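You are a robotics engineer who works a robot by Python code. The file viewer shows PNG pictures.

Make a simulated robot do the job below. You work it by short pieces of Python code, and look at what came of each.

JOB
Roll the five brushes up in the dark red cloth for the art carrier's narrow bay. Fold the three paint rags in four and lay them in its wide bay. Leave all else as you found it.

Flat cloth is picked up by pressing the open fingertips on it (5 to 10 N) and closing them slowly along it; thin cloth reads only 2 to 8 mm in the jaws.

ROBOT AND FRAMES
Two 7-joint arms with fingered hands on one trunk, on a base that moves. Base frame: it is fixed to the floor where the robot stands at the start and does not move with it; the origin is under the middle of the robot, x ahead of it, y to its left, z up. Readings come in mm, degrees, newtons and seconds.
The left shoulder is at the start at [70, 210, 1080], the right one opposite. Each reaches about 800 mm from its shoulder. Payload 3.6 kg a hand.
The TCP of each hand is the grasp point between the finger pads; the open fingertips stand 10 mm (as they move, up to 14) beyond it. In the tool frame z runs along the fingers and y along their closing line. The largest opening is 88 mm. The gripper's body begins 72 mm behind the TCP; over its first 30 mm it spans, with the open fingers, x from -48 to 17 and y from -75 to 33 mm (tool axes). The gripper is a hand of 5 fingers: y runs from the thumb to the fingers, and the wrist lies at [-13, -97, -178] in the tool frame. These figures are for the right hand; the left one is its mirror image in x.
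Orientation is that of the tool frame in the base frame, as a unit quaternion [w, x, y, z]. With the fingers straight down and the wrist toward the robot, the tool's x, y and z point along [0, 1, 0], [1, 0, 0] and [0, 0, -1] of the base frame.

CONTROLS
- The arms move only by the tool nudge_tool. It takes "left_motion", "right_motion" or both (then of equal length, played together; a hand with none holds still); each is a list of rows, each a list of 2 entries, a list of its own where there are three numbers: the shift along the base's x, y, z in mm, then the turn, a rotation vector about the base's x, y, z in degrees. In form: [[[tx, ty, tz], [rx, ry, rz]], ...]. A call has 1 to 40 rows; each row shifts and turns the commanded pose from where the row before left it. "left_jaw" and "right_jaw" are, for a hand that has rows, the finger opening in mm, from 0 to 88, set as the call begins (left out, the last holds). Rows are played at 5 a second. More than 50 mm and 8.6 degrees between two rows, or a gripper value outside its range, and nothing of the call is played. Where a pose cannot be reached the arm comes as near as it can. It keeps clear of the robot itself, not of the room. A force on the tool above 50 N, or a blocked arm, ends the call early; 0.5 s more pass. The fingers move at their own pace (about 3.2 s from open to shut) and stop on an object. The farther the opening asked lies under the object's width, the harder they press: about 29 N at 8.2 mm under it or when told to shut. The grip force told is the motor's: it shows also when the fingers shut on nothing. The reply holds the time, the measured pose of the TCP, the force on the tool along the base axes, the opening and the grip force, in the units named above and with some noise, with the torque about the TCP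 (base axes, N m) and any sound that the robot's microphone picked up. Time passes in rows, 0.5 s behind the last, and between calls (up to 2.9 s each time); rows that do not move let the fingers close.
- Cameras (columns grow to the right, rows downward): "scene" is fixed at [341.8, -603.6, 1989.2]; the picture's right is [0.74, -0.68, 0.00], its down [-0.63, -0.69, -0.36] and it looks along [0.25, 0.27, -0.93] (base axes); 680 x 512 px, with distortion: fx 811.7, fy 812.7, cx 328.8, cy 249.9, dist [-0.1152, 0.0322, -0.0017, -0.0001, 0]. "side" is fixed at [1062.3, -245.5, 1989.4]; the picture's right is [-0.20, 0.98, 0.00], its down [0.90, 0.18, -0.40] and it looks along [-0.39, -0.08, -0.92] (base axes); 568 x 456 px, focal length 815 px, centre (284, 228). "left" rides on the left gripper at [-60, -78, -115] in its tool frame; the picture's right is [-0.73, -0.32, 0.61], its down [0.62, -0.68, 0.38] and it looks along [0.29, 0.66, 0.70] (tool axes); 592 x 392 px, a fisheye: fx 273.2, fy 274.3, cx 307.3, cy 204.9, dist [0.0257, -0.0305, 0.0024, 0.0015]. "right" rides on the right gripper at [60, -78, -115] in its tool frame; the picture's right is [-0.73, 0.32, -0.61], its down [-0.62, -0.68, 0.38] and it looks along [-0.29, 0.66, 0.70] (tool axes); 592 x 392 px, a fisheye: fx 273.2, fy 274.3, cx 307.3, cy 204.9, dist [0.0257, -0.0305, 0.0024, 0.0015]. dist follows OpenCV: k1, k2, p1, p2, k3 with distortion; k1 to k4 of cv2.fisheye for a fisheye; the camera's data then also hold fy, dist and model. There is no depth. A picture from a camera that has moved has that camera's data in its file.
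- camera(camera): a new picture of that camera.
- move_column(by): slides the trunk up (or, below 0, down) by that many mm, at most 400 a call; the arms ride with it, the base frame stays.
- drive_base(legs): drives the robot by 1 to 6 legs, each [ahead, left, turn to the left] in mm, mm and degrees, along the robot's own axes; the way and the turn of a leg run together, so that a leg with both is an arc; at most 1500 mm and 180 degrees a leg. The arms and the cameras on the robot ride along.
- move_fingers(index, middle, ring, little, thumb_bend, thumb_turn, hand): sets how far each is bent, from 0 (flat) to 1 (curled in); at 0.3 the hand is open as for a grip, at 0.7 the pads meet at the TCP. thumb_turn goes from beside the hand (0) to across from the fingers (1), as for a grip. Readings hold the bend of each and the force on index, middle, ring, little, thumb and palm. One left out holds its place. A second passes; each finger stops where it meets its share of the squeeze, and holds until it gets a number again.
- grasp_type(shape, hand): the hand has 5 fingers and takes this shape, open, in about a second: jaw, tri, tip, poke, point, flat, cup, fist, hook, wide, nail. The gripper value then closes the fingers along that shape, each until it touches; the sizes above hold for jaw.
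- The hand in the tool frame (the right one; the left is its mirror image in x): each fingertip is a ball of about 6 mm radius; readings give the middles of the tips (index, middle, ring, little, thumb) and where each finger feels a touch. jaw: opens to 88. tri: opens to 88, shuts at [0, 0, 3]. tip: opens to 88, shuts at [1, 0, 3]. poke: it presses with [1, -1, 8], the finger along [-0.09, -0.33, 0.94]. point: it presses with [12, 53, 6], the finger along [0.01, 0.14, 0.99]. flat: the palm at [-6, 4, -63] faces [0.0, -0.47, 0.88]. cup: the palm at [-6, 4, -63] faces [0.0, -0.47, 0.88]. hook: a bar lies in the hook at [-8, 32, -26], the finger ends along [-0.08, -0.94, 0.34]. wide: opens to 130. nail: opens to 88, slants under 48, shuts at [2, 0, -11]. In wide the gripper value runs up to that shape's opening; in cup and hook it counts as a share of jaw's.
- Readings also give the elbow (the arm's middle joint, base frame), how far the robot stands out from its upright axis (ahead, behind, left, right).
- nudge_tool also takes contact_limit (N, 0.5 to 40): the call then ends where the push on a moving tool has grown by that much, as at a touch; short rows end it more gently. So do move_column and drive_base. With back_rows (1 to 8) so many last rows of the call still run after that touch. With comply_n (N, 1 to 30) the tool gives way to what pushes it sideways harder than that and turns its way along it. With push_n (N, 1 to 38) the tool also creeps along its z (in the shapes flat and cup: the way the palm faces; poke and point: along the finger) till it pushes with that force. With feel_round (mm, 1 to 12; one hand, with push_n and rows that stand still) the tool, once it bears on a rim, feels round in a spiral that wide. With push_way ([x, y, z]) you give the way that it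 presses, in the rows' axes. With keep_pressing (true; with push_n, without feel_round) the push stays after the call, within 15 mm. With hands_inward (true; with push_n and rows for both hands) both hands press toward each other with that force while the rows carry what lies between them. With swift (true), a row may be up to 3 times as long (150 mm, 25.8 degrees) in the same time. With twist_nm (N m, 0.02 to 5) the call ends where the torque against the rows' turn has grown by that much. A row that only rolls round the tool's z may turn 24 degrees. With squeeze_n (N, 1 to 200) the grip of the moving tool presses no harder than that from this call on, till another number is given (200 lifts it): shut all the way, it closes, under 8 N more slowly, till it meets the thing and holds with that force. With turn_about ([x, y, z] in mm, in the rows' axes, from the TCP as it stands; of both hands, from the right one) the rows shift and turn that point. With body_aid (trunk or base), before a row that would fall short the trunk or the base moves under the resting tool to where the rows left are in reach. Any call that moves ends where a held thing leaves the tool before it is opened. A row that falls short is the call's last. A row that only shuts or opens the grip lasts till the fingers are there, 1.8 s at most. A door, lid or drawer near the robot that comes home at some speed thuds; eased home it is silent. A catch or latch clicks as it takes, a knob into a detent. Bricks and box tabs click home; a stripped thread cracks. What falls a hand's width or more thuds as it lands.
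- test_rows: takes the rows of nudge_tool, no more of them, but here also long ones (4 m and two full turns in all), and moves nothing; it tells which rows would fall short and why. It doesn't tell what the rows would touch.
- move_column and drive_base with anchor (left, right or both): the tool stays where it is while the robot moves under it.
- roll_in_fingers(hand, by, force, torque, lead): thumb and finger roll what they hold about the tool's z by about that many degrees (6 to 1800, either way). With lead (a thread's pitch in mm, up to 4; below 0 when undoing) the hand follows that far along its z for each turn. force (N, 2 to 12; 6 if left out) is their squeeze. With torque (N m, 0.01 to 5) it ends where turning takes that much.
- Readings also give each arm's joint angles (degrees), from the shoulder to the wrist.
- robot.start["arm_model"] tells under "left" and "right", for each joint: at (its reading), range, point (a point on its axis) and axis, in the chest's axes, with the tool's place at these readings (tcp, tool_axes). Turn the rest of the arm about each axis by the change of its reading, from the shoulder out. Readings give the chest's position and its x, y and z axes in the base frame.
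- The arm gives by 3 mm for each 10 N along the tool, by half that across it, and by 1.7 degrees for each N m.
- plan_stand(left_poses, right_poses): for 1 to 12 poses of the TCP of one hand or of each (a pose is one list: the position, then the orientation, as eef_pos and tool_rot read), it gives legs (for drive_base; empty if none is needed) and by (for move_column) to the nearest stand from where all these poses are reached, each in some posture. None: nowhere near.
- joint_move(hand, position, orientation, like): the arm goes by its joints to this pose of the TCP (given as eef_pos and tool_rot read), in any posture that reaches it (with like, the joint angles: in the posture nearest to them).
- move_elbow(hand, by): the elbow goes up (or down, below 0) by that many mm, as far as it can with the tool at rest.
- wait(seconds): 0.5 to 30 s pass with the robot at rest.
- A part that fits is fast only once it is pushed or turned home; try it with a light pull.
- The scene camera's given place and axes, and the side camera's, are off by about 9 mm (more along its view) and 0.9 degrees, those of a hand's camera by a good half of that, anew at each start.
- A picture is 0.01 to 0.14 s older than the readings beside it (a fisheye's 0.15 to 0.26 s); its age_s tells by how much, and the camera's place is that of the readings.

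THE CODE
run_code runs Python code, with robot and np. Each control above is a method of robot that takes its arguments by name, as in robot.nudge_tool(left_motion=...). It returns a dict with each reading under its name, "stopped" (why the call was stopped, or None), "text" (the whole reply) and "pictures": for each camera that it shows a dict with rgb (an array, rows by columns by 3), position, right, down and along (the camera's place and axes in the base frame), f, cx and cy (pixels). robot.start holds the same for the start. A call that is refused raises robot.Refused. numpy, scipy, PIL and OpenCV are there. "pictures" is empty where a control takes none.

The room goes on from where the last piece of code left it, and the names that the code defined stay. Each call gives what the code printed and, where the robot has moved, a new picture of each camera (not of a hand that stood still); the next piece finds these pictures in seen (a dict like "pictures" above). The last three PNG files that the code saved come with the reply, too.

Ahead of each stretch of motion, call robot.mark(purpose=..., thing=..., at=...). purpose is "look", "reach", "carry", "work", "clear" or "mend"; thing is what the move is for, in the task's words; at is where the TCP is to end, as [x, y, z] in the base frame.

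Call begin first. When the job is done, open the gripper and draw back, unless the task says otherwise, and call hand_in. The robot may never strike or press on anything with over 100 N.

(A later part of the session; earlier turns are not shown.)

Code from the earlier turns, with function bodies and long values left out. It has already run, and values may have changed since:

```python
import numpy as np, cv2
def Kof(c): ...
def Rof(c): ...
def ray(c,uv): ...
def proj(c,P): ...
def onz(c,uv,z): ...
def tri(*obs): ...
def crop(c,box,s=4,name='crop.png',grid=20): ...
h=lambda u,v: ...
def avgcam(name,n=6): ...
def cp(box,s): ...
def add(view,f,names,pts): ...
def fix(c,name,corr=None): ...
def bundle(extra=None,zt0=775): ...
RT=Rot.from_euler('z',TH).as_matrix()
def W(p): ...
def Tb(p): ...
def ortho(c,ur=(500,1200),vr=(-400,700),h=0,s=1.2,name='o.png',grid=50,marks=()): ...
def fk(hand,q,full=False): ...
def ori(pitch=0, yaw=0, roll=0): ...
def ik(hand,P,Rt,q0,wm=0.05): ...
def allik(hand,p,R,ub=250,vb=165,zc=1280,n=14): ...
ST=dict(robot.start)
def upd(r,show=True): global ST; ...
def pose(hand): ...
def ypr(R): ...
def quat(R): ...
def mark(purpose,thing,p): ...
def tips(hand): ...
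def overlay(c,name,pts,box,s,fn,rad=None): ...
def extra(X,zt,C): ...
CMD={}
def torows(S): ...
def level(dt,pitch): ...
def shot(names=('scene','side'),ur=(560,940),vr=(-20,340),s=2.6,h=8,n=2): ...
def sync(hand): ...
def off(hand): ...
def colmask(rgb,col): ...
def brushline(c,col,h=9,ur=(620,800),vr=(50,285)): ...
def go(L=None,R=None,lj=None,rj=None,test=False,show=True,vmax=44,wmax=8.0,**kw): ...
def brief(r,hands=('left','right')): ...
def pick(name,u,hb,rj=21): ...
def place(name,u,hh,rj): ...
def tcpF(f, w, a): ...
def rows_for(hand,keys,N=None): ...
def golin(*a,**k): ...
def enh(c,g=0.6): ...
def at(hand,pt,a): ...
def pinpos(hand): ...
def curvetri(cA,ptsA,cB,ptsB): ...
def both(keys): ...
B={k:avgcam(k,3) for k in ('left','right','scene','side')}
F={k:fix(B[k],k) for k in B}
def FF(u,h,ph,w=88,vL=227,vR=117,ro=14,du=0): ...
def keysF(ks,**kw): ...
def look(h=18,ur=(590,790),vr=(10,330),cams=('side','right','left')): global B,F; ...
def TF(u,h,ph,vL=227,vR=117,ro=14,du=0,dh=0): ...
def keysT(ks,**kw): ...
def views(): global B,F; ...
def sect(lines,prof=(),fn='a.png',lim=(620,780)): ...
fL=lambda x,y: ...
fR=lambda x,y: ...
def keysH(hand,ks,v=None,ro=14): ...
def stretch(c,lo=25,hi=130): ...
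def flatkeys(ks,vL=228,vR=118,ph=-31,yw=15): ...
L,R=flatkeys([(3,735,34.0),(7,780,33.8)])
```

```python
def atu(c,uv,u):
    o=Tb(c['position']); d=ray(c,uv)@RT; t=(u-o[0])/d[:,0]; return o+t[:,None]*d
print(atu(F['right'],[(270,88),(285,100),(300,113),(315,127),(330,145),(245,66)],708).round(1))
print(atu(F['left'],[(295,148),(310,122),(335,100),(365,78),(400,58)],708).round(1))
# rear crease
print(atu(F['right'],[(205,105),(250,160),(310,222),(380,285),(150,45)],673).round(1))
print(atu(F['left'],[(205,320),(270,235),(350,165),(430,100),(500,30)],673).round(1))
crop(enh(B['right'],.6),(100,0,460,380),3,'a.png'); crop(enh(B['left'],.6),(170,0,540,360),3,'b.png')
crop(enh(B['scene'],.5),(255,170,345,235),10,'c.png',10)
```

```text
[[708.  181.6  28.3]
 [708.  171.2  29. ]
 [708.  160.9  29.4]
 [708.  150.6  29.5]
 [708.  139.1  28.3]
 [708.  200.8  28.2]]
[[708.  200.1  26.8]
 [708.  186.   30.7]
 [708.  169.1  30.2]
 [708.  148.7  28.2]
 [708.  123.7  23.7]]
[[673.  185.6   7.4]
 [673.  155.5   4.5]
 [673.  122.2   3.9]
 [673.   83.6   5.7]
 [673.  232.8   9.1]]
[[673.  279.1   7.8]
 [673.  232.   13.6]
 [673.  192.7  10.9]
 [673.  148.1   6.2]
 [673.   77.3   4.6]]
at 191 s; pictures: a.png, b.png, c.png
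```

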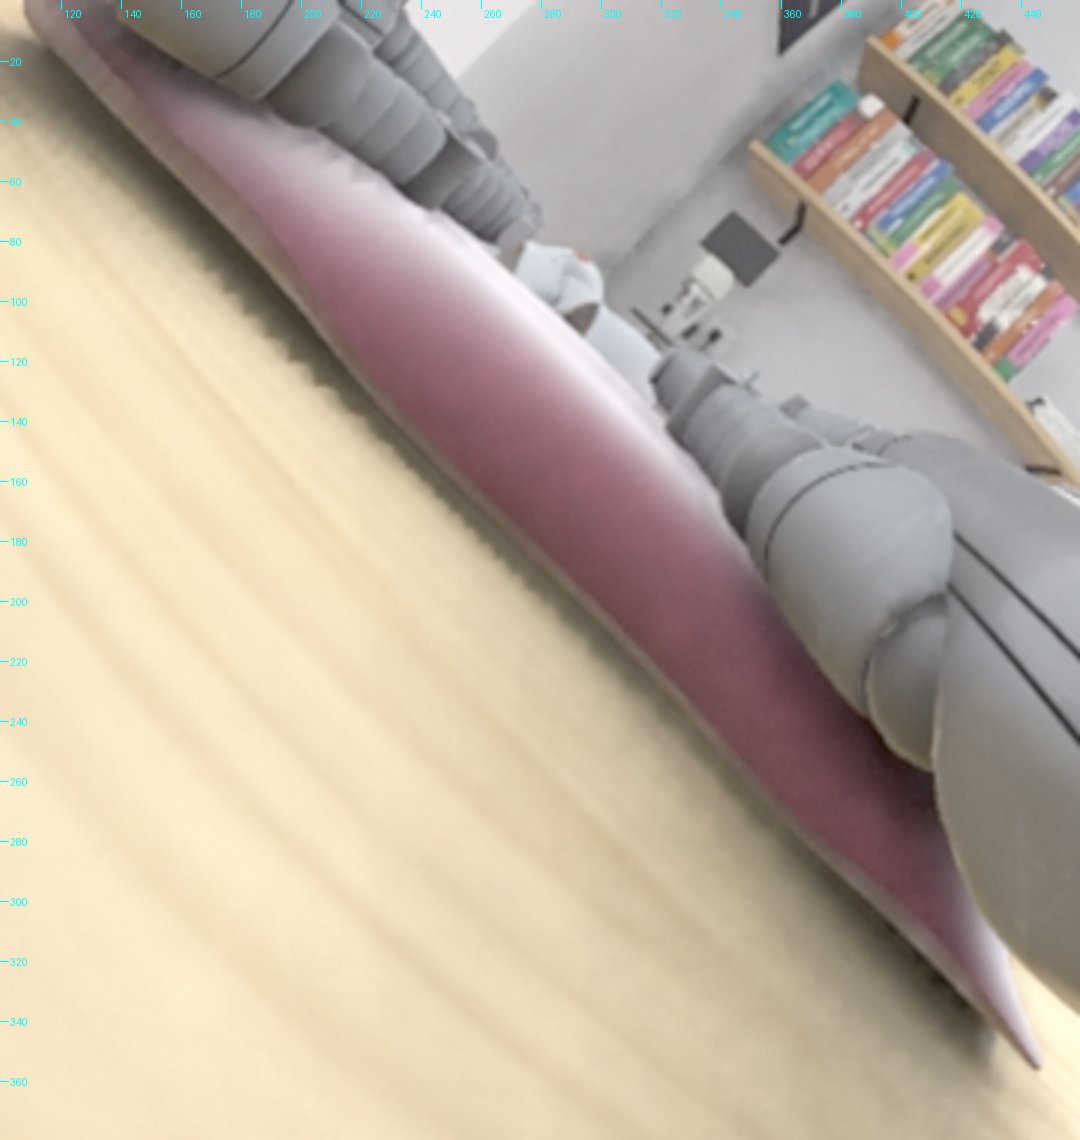

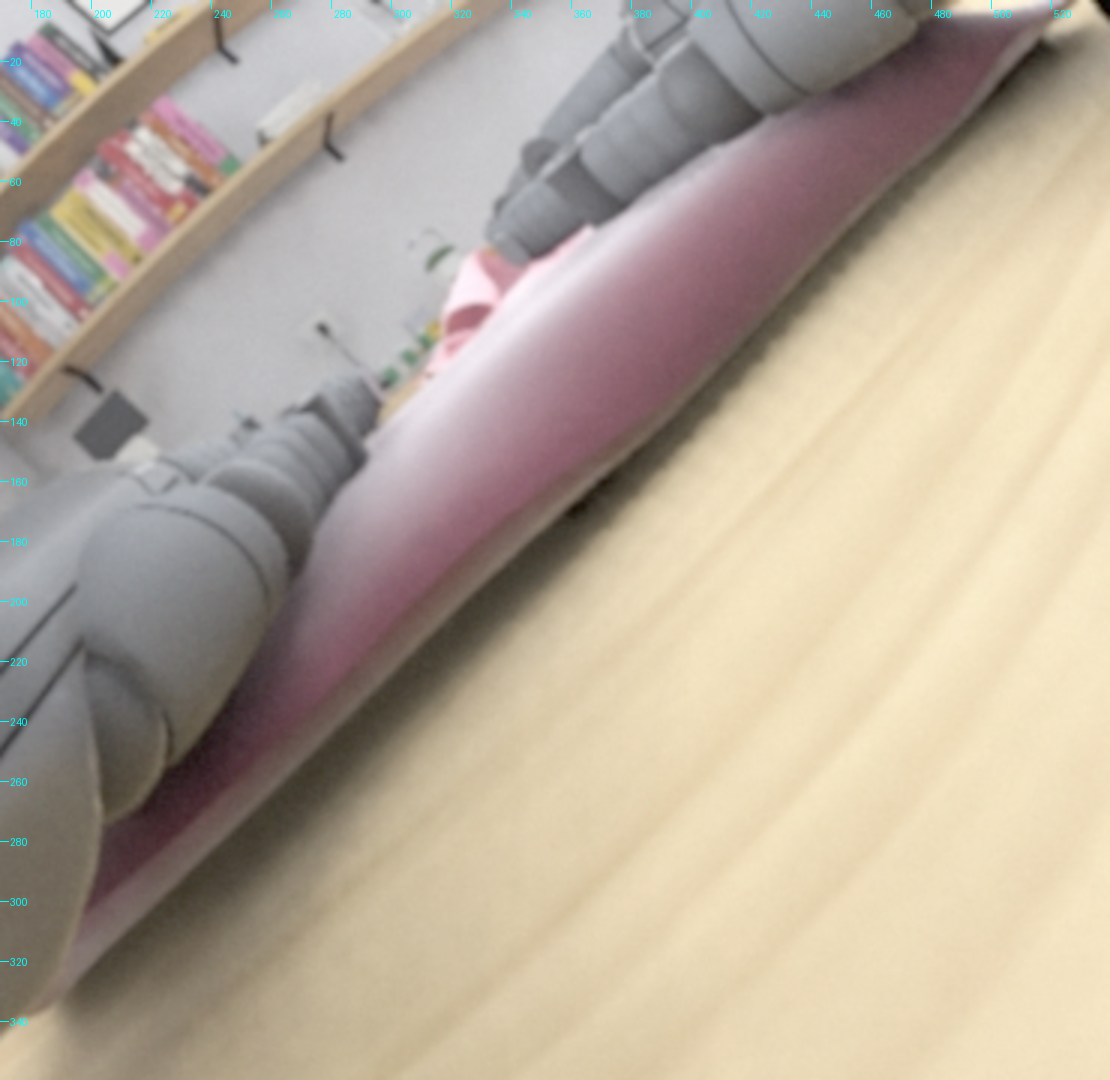

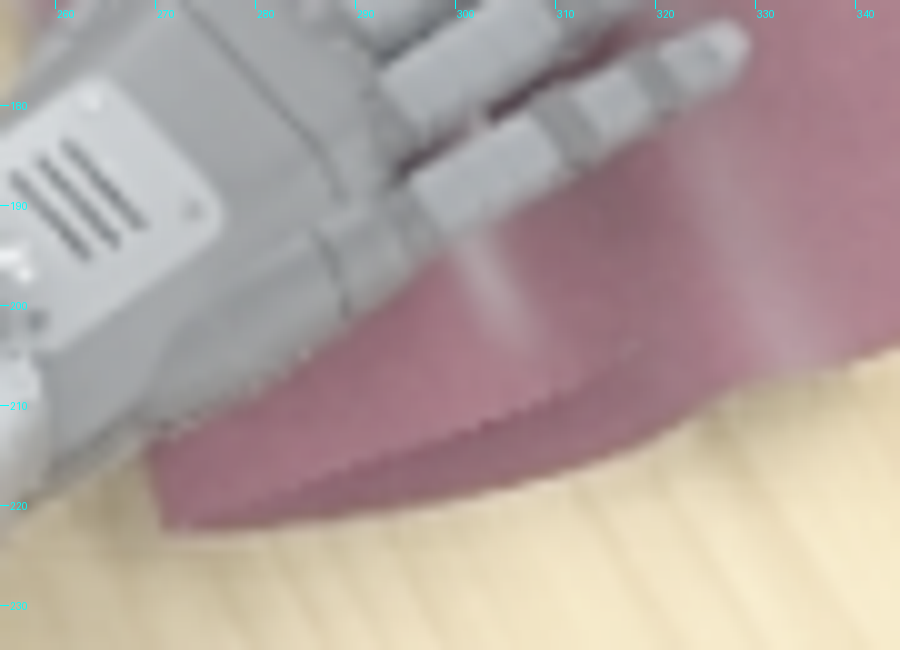

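```python
S=avgcam('scene',10); D_=avgcam('side',10)
crop(enh(S,.9),(325,0,565,225),5,'a.png',20)
crop(enh(D_,.9),(50,325,250,456),6,'b.png',20)
import os,glob
print([ (f,os.path.getsize(f)) for f in glob.glob('*.png')])
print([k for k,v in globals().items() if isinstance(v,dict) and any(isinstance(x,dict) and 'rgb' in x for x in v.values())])
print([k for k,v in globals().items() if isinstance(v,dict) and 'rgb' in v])
```

```text
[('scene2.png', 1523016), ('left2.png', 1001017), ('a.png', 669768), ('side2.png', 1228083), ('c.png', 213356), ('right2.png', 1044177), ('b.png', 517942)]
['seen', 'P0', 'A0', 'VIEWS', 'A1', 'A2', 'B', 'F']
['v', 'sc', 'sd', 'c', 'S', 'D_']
at 191 s; pictures: a.png, b.png
```

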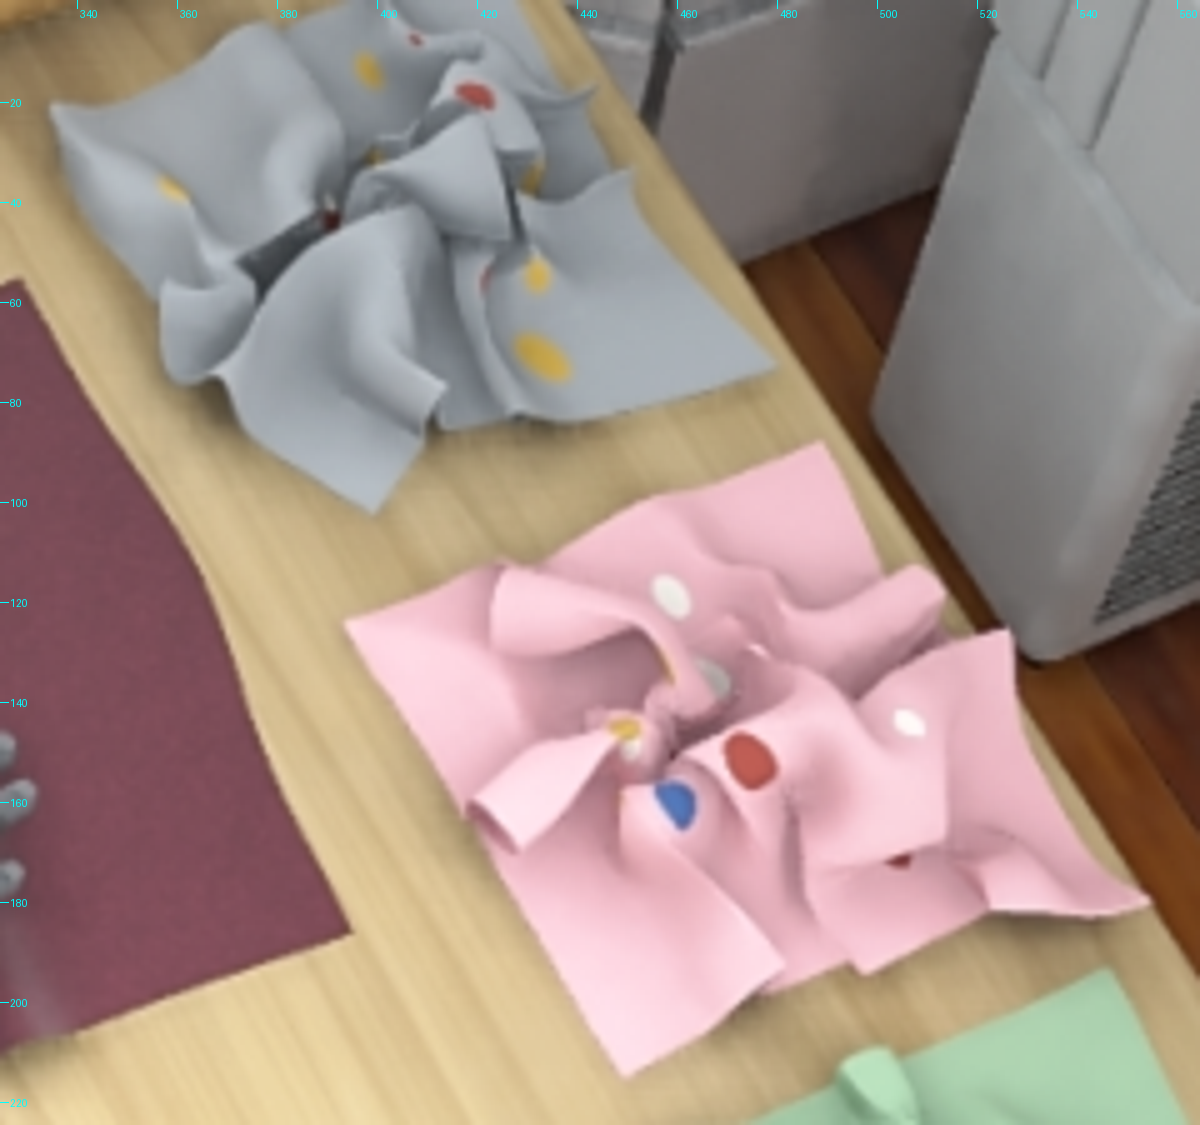

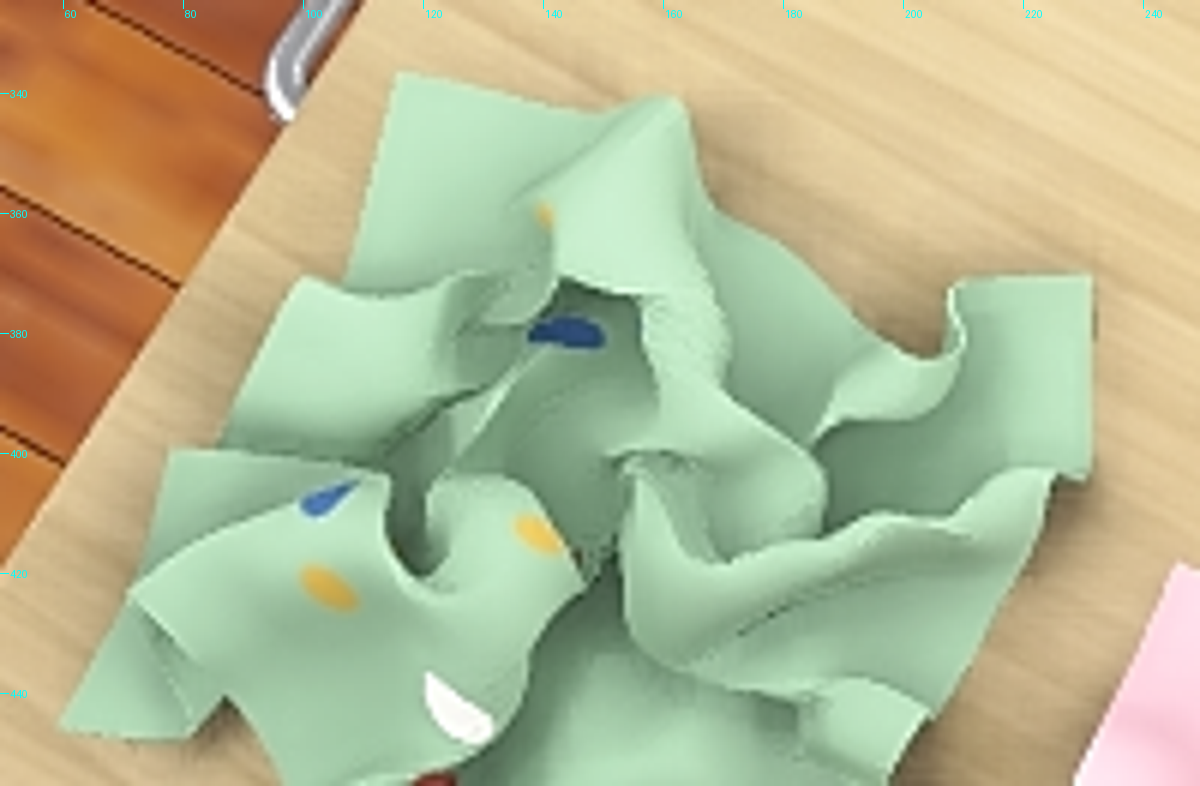

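```python
VL,VR,RO=240,103,7
def kH(ks,vL=None,vR=None,ro=None):
    vL=VL if vL is None else vL; vR=VR if vR is None else vR; ro=RO if ro is None else ro
    L=[];R=[]
    for k,u,h,ph,*o in ks:
        du=o[0] if o else 0
        L.append((k,(u+du,vL,h),(ph,0,-ro)));R.append((k,(u,vR,h),(ph,0,ro)))
    return L,R
L,R=kH([(6,703,60,-5)])
L=[(2,(712,237,0),(-27,-13,-1))]+L; R=[(2,(712,109,0),(-27,13,1))]+R
for hd,K in (('left',L),('right',R)):
    rows,S_=rows_for(hd,K,6)
    for s in S_:
        Rm=ori(*s[3:]); sx=-1 if hd=='left' else 1
        print(hd,(s[:3]+Rm@np.array([60*sx,-78,-115])).round(0),(s[:3]+Rm@np.array([-9*sx,88,-14])).round(0))
go(L,R,test=True)
```

```text
left [576. 211.  36.] [781. 227.  35.]
left [577. 210.  47.] [782. 228.  41.]
left [580. 208.  68.] [784. 230.  52.]
left [586. 204.  96.] [787. 234.  62.]
left [597. 199. 132.] [789. 241.  71.]
left [609. 195. 162.] [790. 247.  78.]
left [615. 194. 174.] [790. 251.  80.]
right [576. 135.  36.] [781. 119.  35.]
right [577. 136.  47.] [782. 118.  41.]
right [580. 138.  68.] [784. 116.  52.]
right [586. 142.  96.] [787. 112.  62.]
right [597. 146. 132.] [789. 104.  71.]
right [609. 148. 162.] [790.  96.  78.]
right [615. 149. 174.] [790.  92.  80.]
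7 every row is in reach
left fingertips at the last pose, as now bent (base frame): [[816.0, -11.0, 885.0], [829.0, 4.0, 878.0], [828.0, 24.0, 880.0], [817.0, 49.0, 888.0], [775.0, -20.0, 903.0]]
right fingertips at the last pose, as now bent (base frame): [[779.0, -128.0, 885.0], [780.0, -147.0, 875.0], [769.0, -164.0, 879.0], [745.0, -177.0, 886.0], [751.0, -97.0, 904.0]]
at 191 s; pictures: scene, side
```

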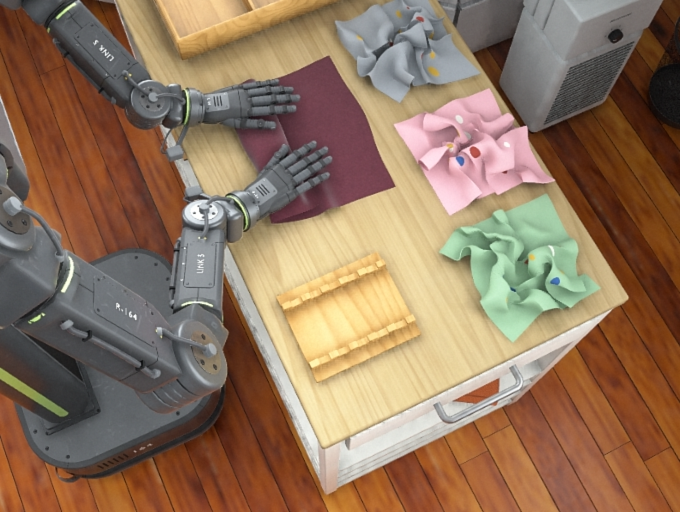

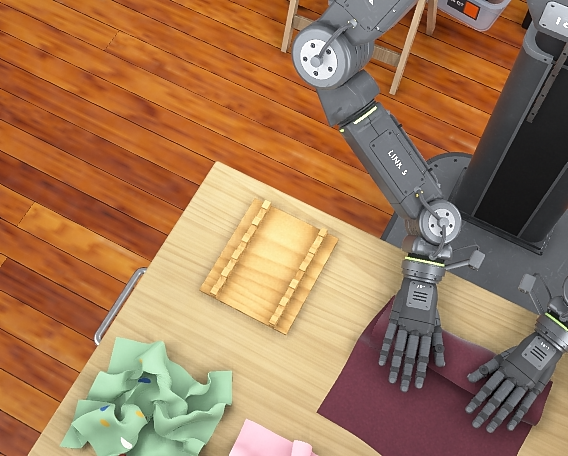

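```python
mark('reach','the roll of dark red cloth',(703,240,60))
r=go(L,R)
r=upd(robot.grasp_type(shape='jaw',hand='left'),False); r=upd(robot.grasp_type(shape='jaw',hand='right'))
views()
print(tips('left').round(1)); print(tips('right').round(1))
```

```text
t 192.4 stopped None
 L p [702.  240.1  60. ] pyr [-5.1 -0.2 -7.2] F [ 0.3 -0.5 -0.8] w 0.0 g 0.0 ff [0.0, 0.0, 0.0, 0.0, 0.0, 0.1] q [34, 38, -76, 112, 2, -67, 83] touch None
 R p [702.3 102.6  60.3] pyr [-5.  -0.2  7.3] F [-0.2  0.3 -0.9] w 0.0 g 0.0 ff [0.0, 0.1, 0.0, 0.0, 0.0, 0.0] q [35, 35, -77, 110, 2, -69, 83] touch None
t 194.2 stopped None
 L p [702.2 240.   59.9] pyr [-5.1 -0.2 -7.2] F [ 0.3 -0.6 -0.7] w 86.6 g 0.1 ff [0.0, 0.0, 0.1, 0.0, 0.0, 0.0] q [34, 38, -76, 112, 2, -67, 83] touch None
 R p [702.5 102.9  60.3] pyr [-5.  -0.2  7.3] F [-0.4  0.2 -0.7] w 81.8 g 0.1 ff [0.1, 0.0, 0.1, 0.0, 0.0, 0.0] q [35, 35, -77, 110, 2, -69, 83] touch None
[[748.3 234.1  61. ]
 [753.3 248.7  60.2]
 [752.5 263.2  61.3]
 [750.  276.8  77.3]
 [653.6 240.1  53.5]]
[[753.4 108.3  63.3]
 [752.7  94.8  60.7]
 [756.1  78.9  62.9]
 [752.2  64.5  77.5]
 [658.2 109.3  54.4]]
at 195 s; pictures: scene, right, left, side, a.png, b.png, c.png
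```

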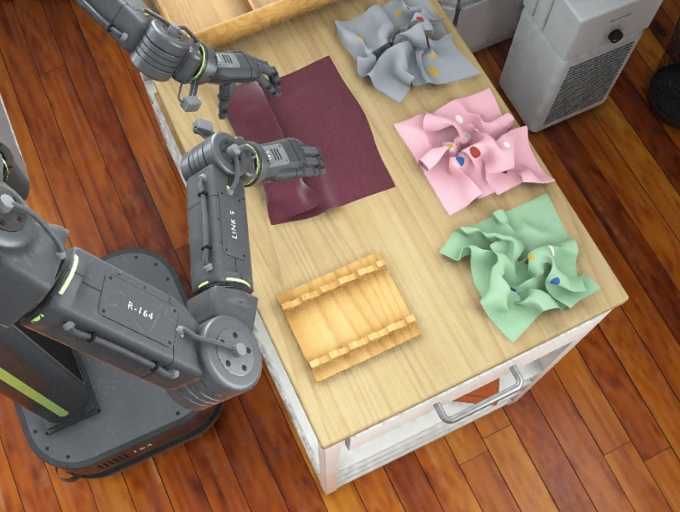

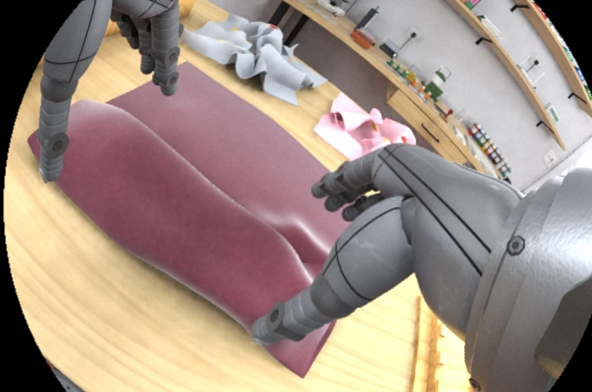

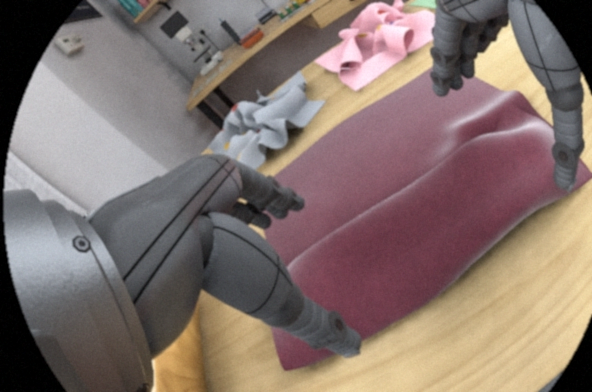

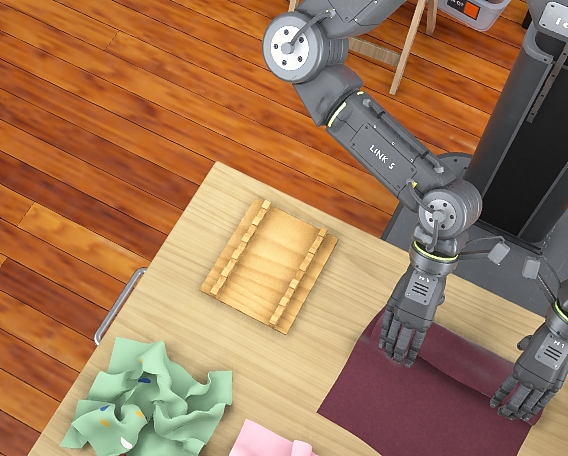

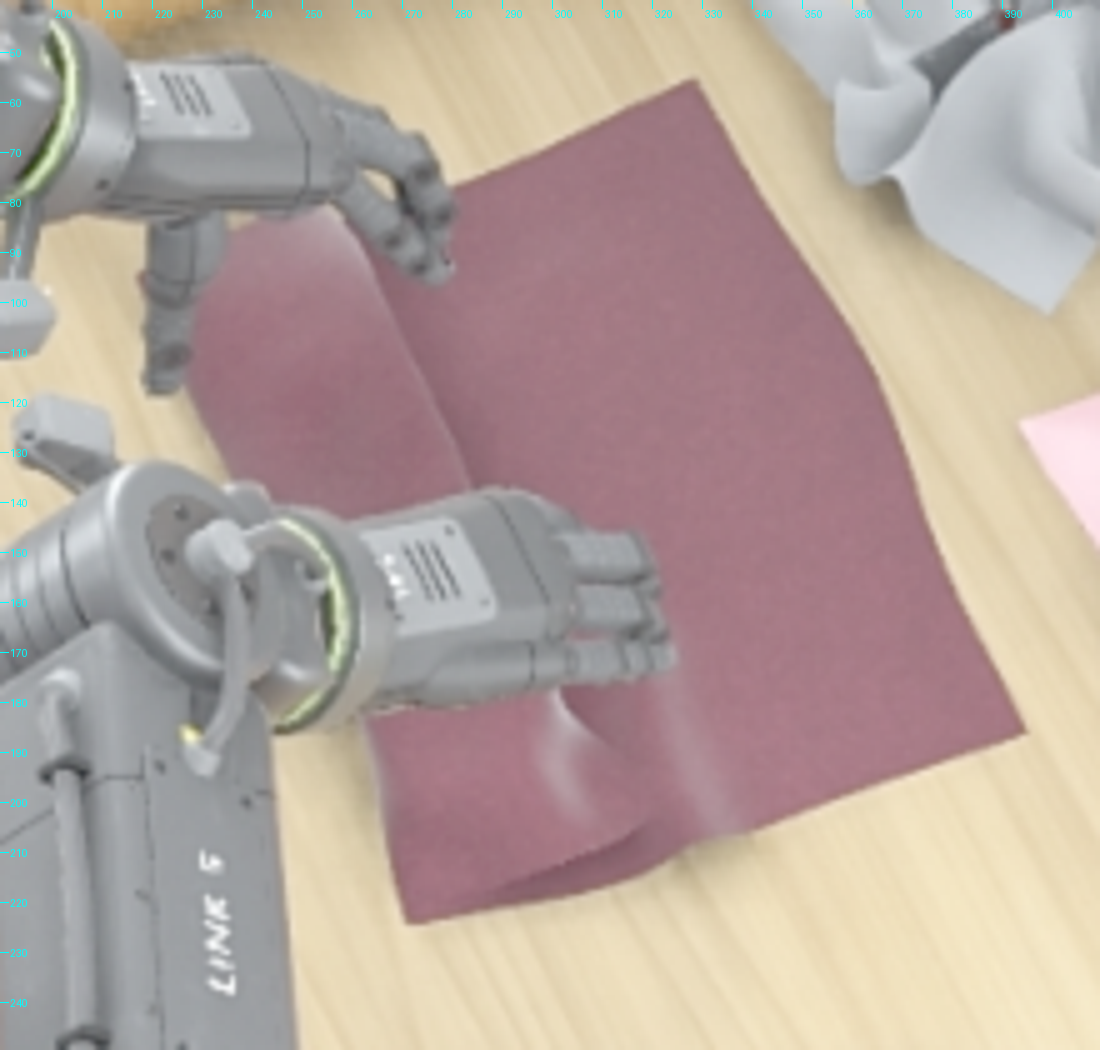

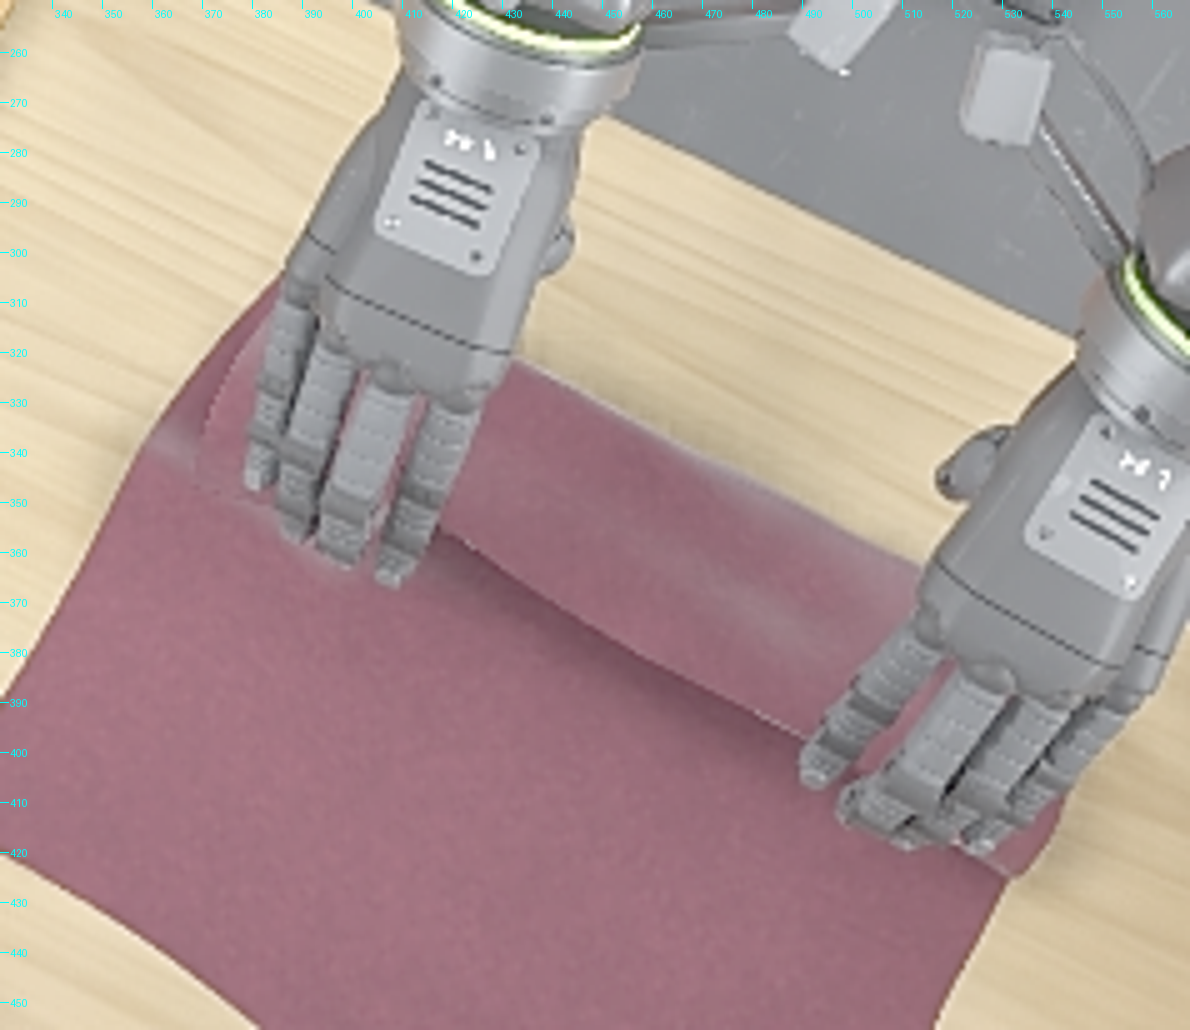

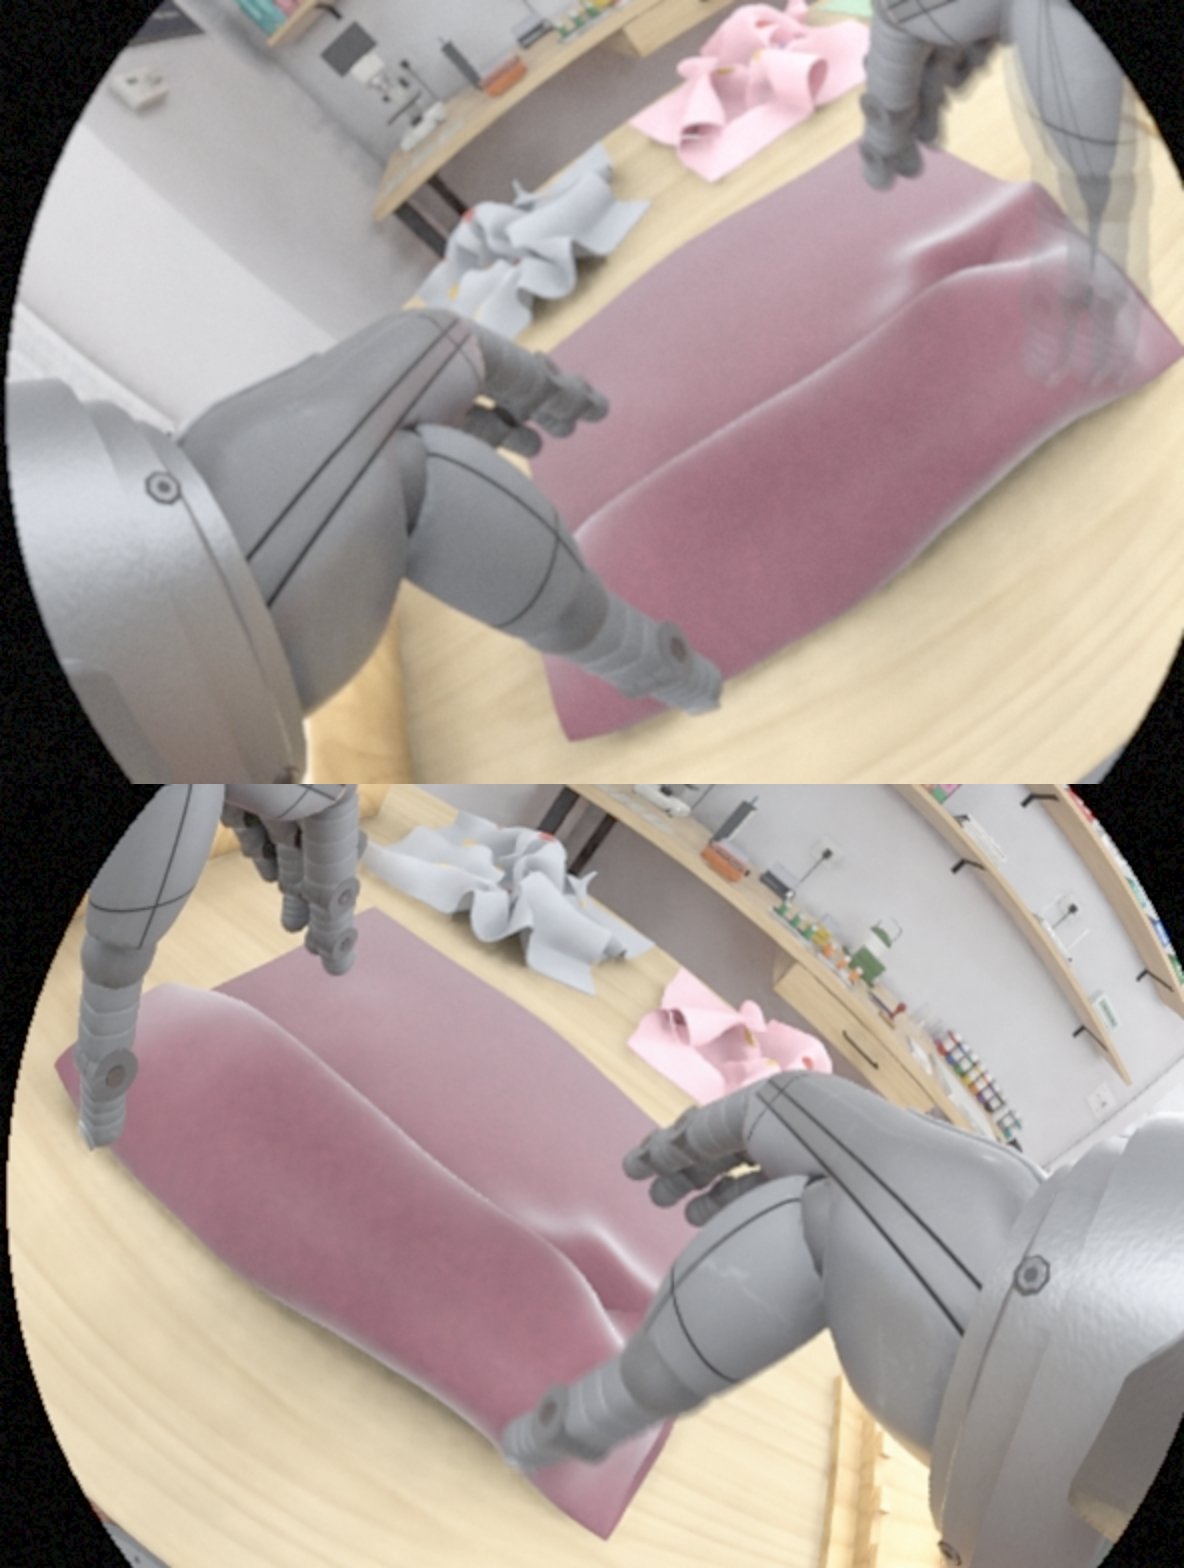

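```python
look(h=10,ur=(620,800),vr=(10,330),cams=('scene','right','left'))
```

```text
at 195 s; pictures: a.png, b.png, c.png
```

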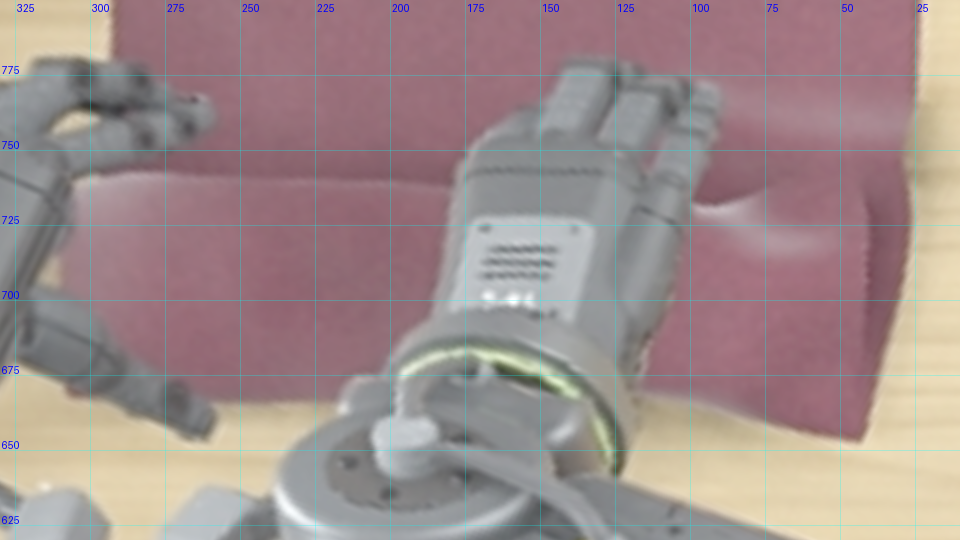

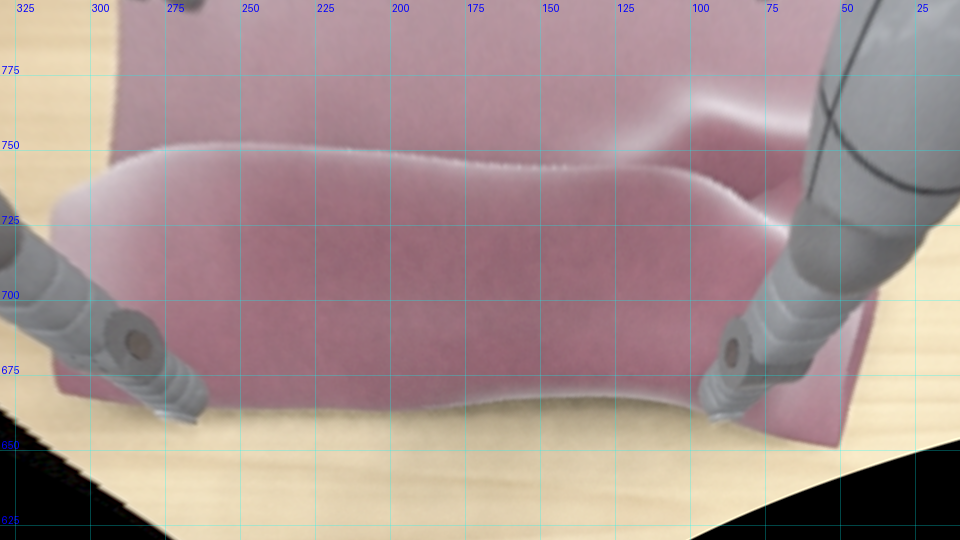

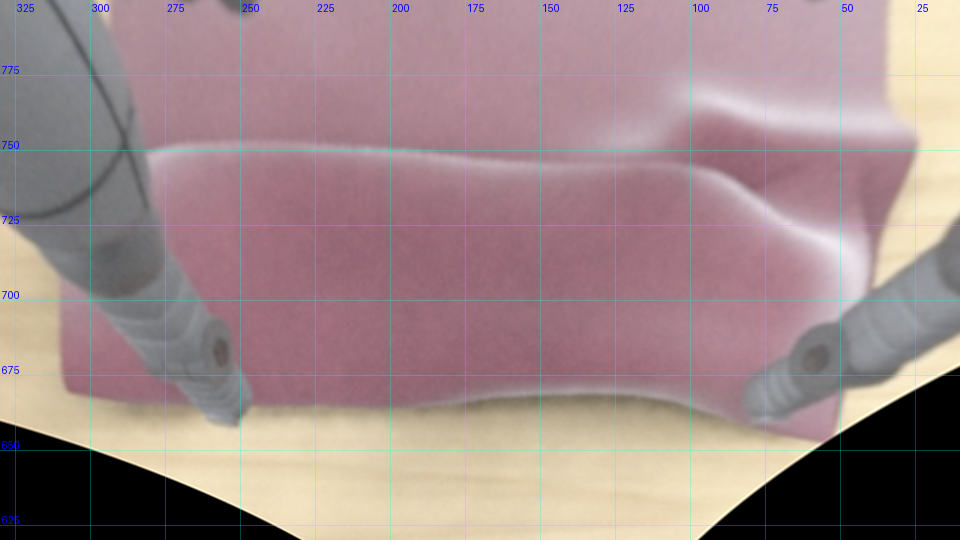

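```python
VL,VR,RO=238,127,14
L,R=kH([(5,697,20,-5,3)])
mark('reach','the roll of dark red cloth',L[-1][1])
r=go(L,R,lj=88,rj=88)
print(tips('left').round(1)); print(tips('right').round(1))
L,R=kH([(9,683,20,-6,0),(10,683,20,-6,0)])
mark('work','roll the brushes up in the dark red cloth',L[-1][1])
r=golin(L,R,lj=40,rj=40,squeeze_n=10)
views()
print(tips('left').round(1)); print(tips('right').round(1))
```

```text
t 196.2 stopped None
 L p [699.2 238.3  20. ] pyr [ -4.8  -0.1 -13.9] F [-0.2 -0.5  1. ] w 86.6 g 0.0 ff [0.1, 0.1, 0.0, 0.0, 0.0, 0.0] q [31, 38, -76, 105, -2, -54, 88] touch None
 R p [696.4 126.6  19.7] pyr [-4.8 -0.1 14.1] F [-0.3  0.1  0.3] w 86.4 g 0.1 ff [0.0, 0.0, 0.0, 0.0, 0.0, 0.0] q [30, 32, -77, 103, -3, -58, 88] touch None
[[745.2 232.2  21.5]
 [750.3 246.6  19. ]
 [749.6 261.1  18.4]
 [747.3 276.5  32.7]
 [650.5 238.1  13.9]]
[[745.7 132.   23.6]
 [746.6 118.8  19.1]
 [748.1 104.1  18.6]
 [744.6  87.7  31.2]
 [647.  126.5  14.7]]
t 198.7 stopped None
 L p [682.6 238.7  21.4] pyr [ -5.9  -0.1 -13.9] F [ 1.9 -1.   3.3] w 35.3 g 0.9 ff [1.5, 3.0, 0.3, 0.1, 0.7, 0.0] q [28, 40, -76, 108, -6, -55, 90] touch [[-3.4, 18.7, 7.8], [10.8, 19.8, 6.6], None, None, [0.3, -23.7, 6.1]]
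 R p [683.1 126.9  22.6] pyr [-6.3  0.  14.2] F [1.1 0.9 4.6] w 35.5 g 0.6 ff [0.0, 3.1, 0.0, 0.0, 0.9, 0.0] q [28, 33, -77, 106, -7, -59, 90] touch [None, [-10.9, 23.9, 9.4], None, None, [-0.9, -19.8, 4.8]]
[[701.8 233.7  22. ]
 [706.2 246.5  17.1]
 [706.5 260.2  18.4]
 [698.6 276.1  24.3]
 [654.3 237.2  15.6]]
[[703.4 133.5  22.5]
 [709.  119.3  20.5]
 [710.8 105.   20.1]
 [701.7  90.4  26.5]
 [658.6 128.2  18.2]]
at 199 s; pictures: scene, right, left, side, a.png, b.png, c.png
```

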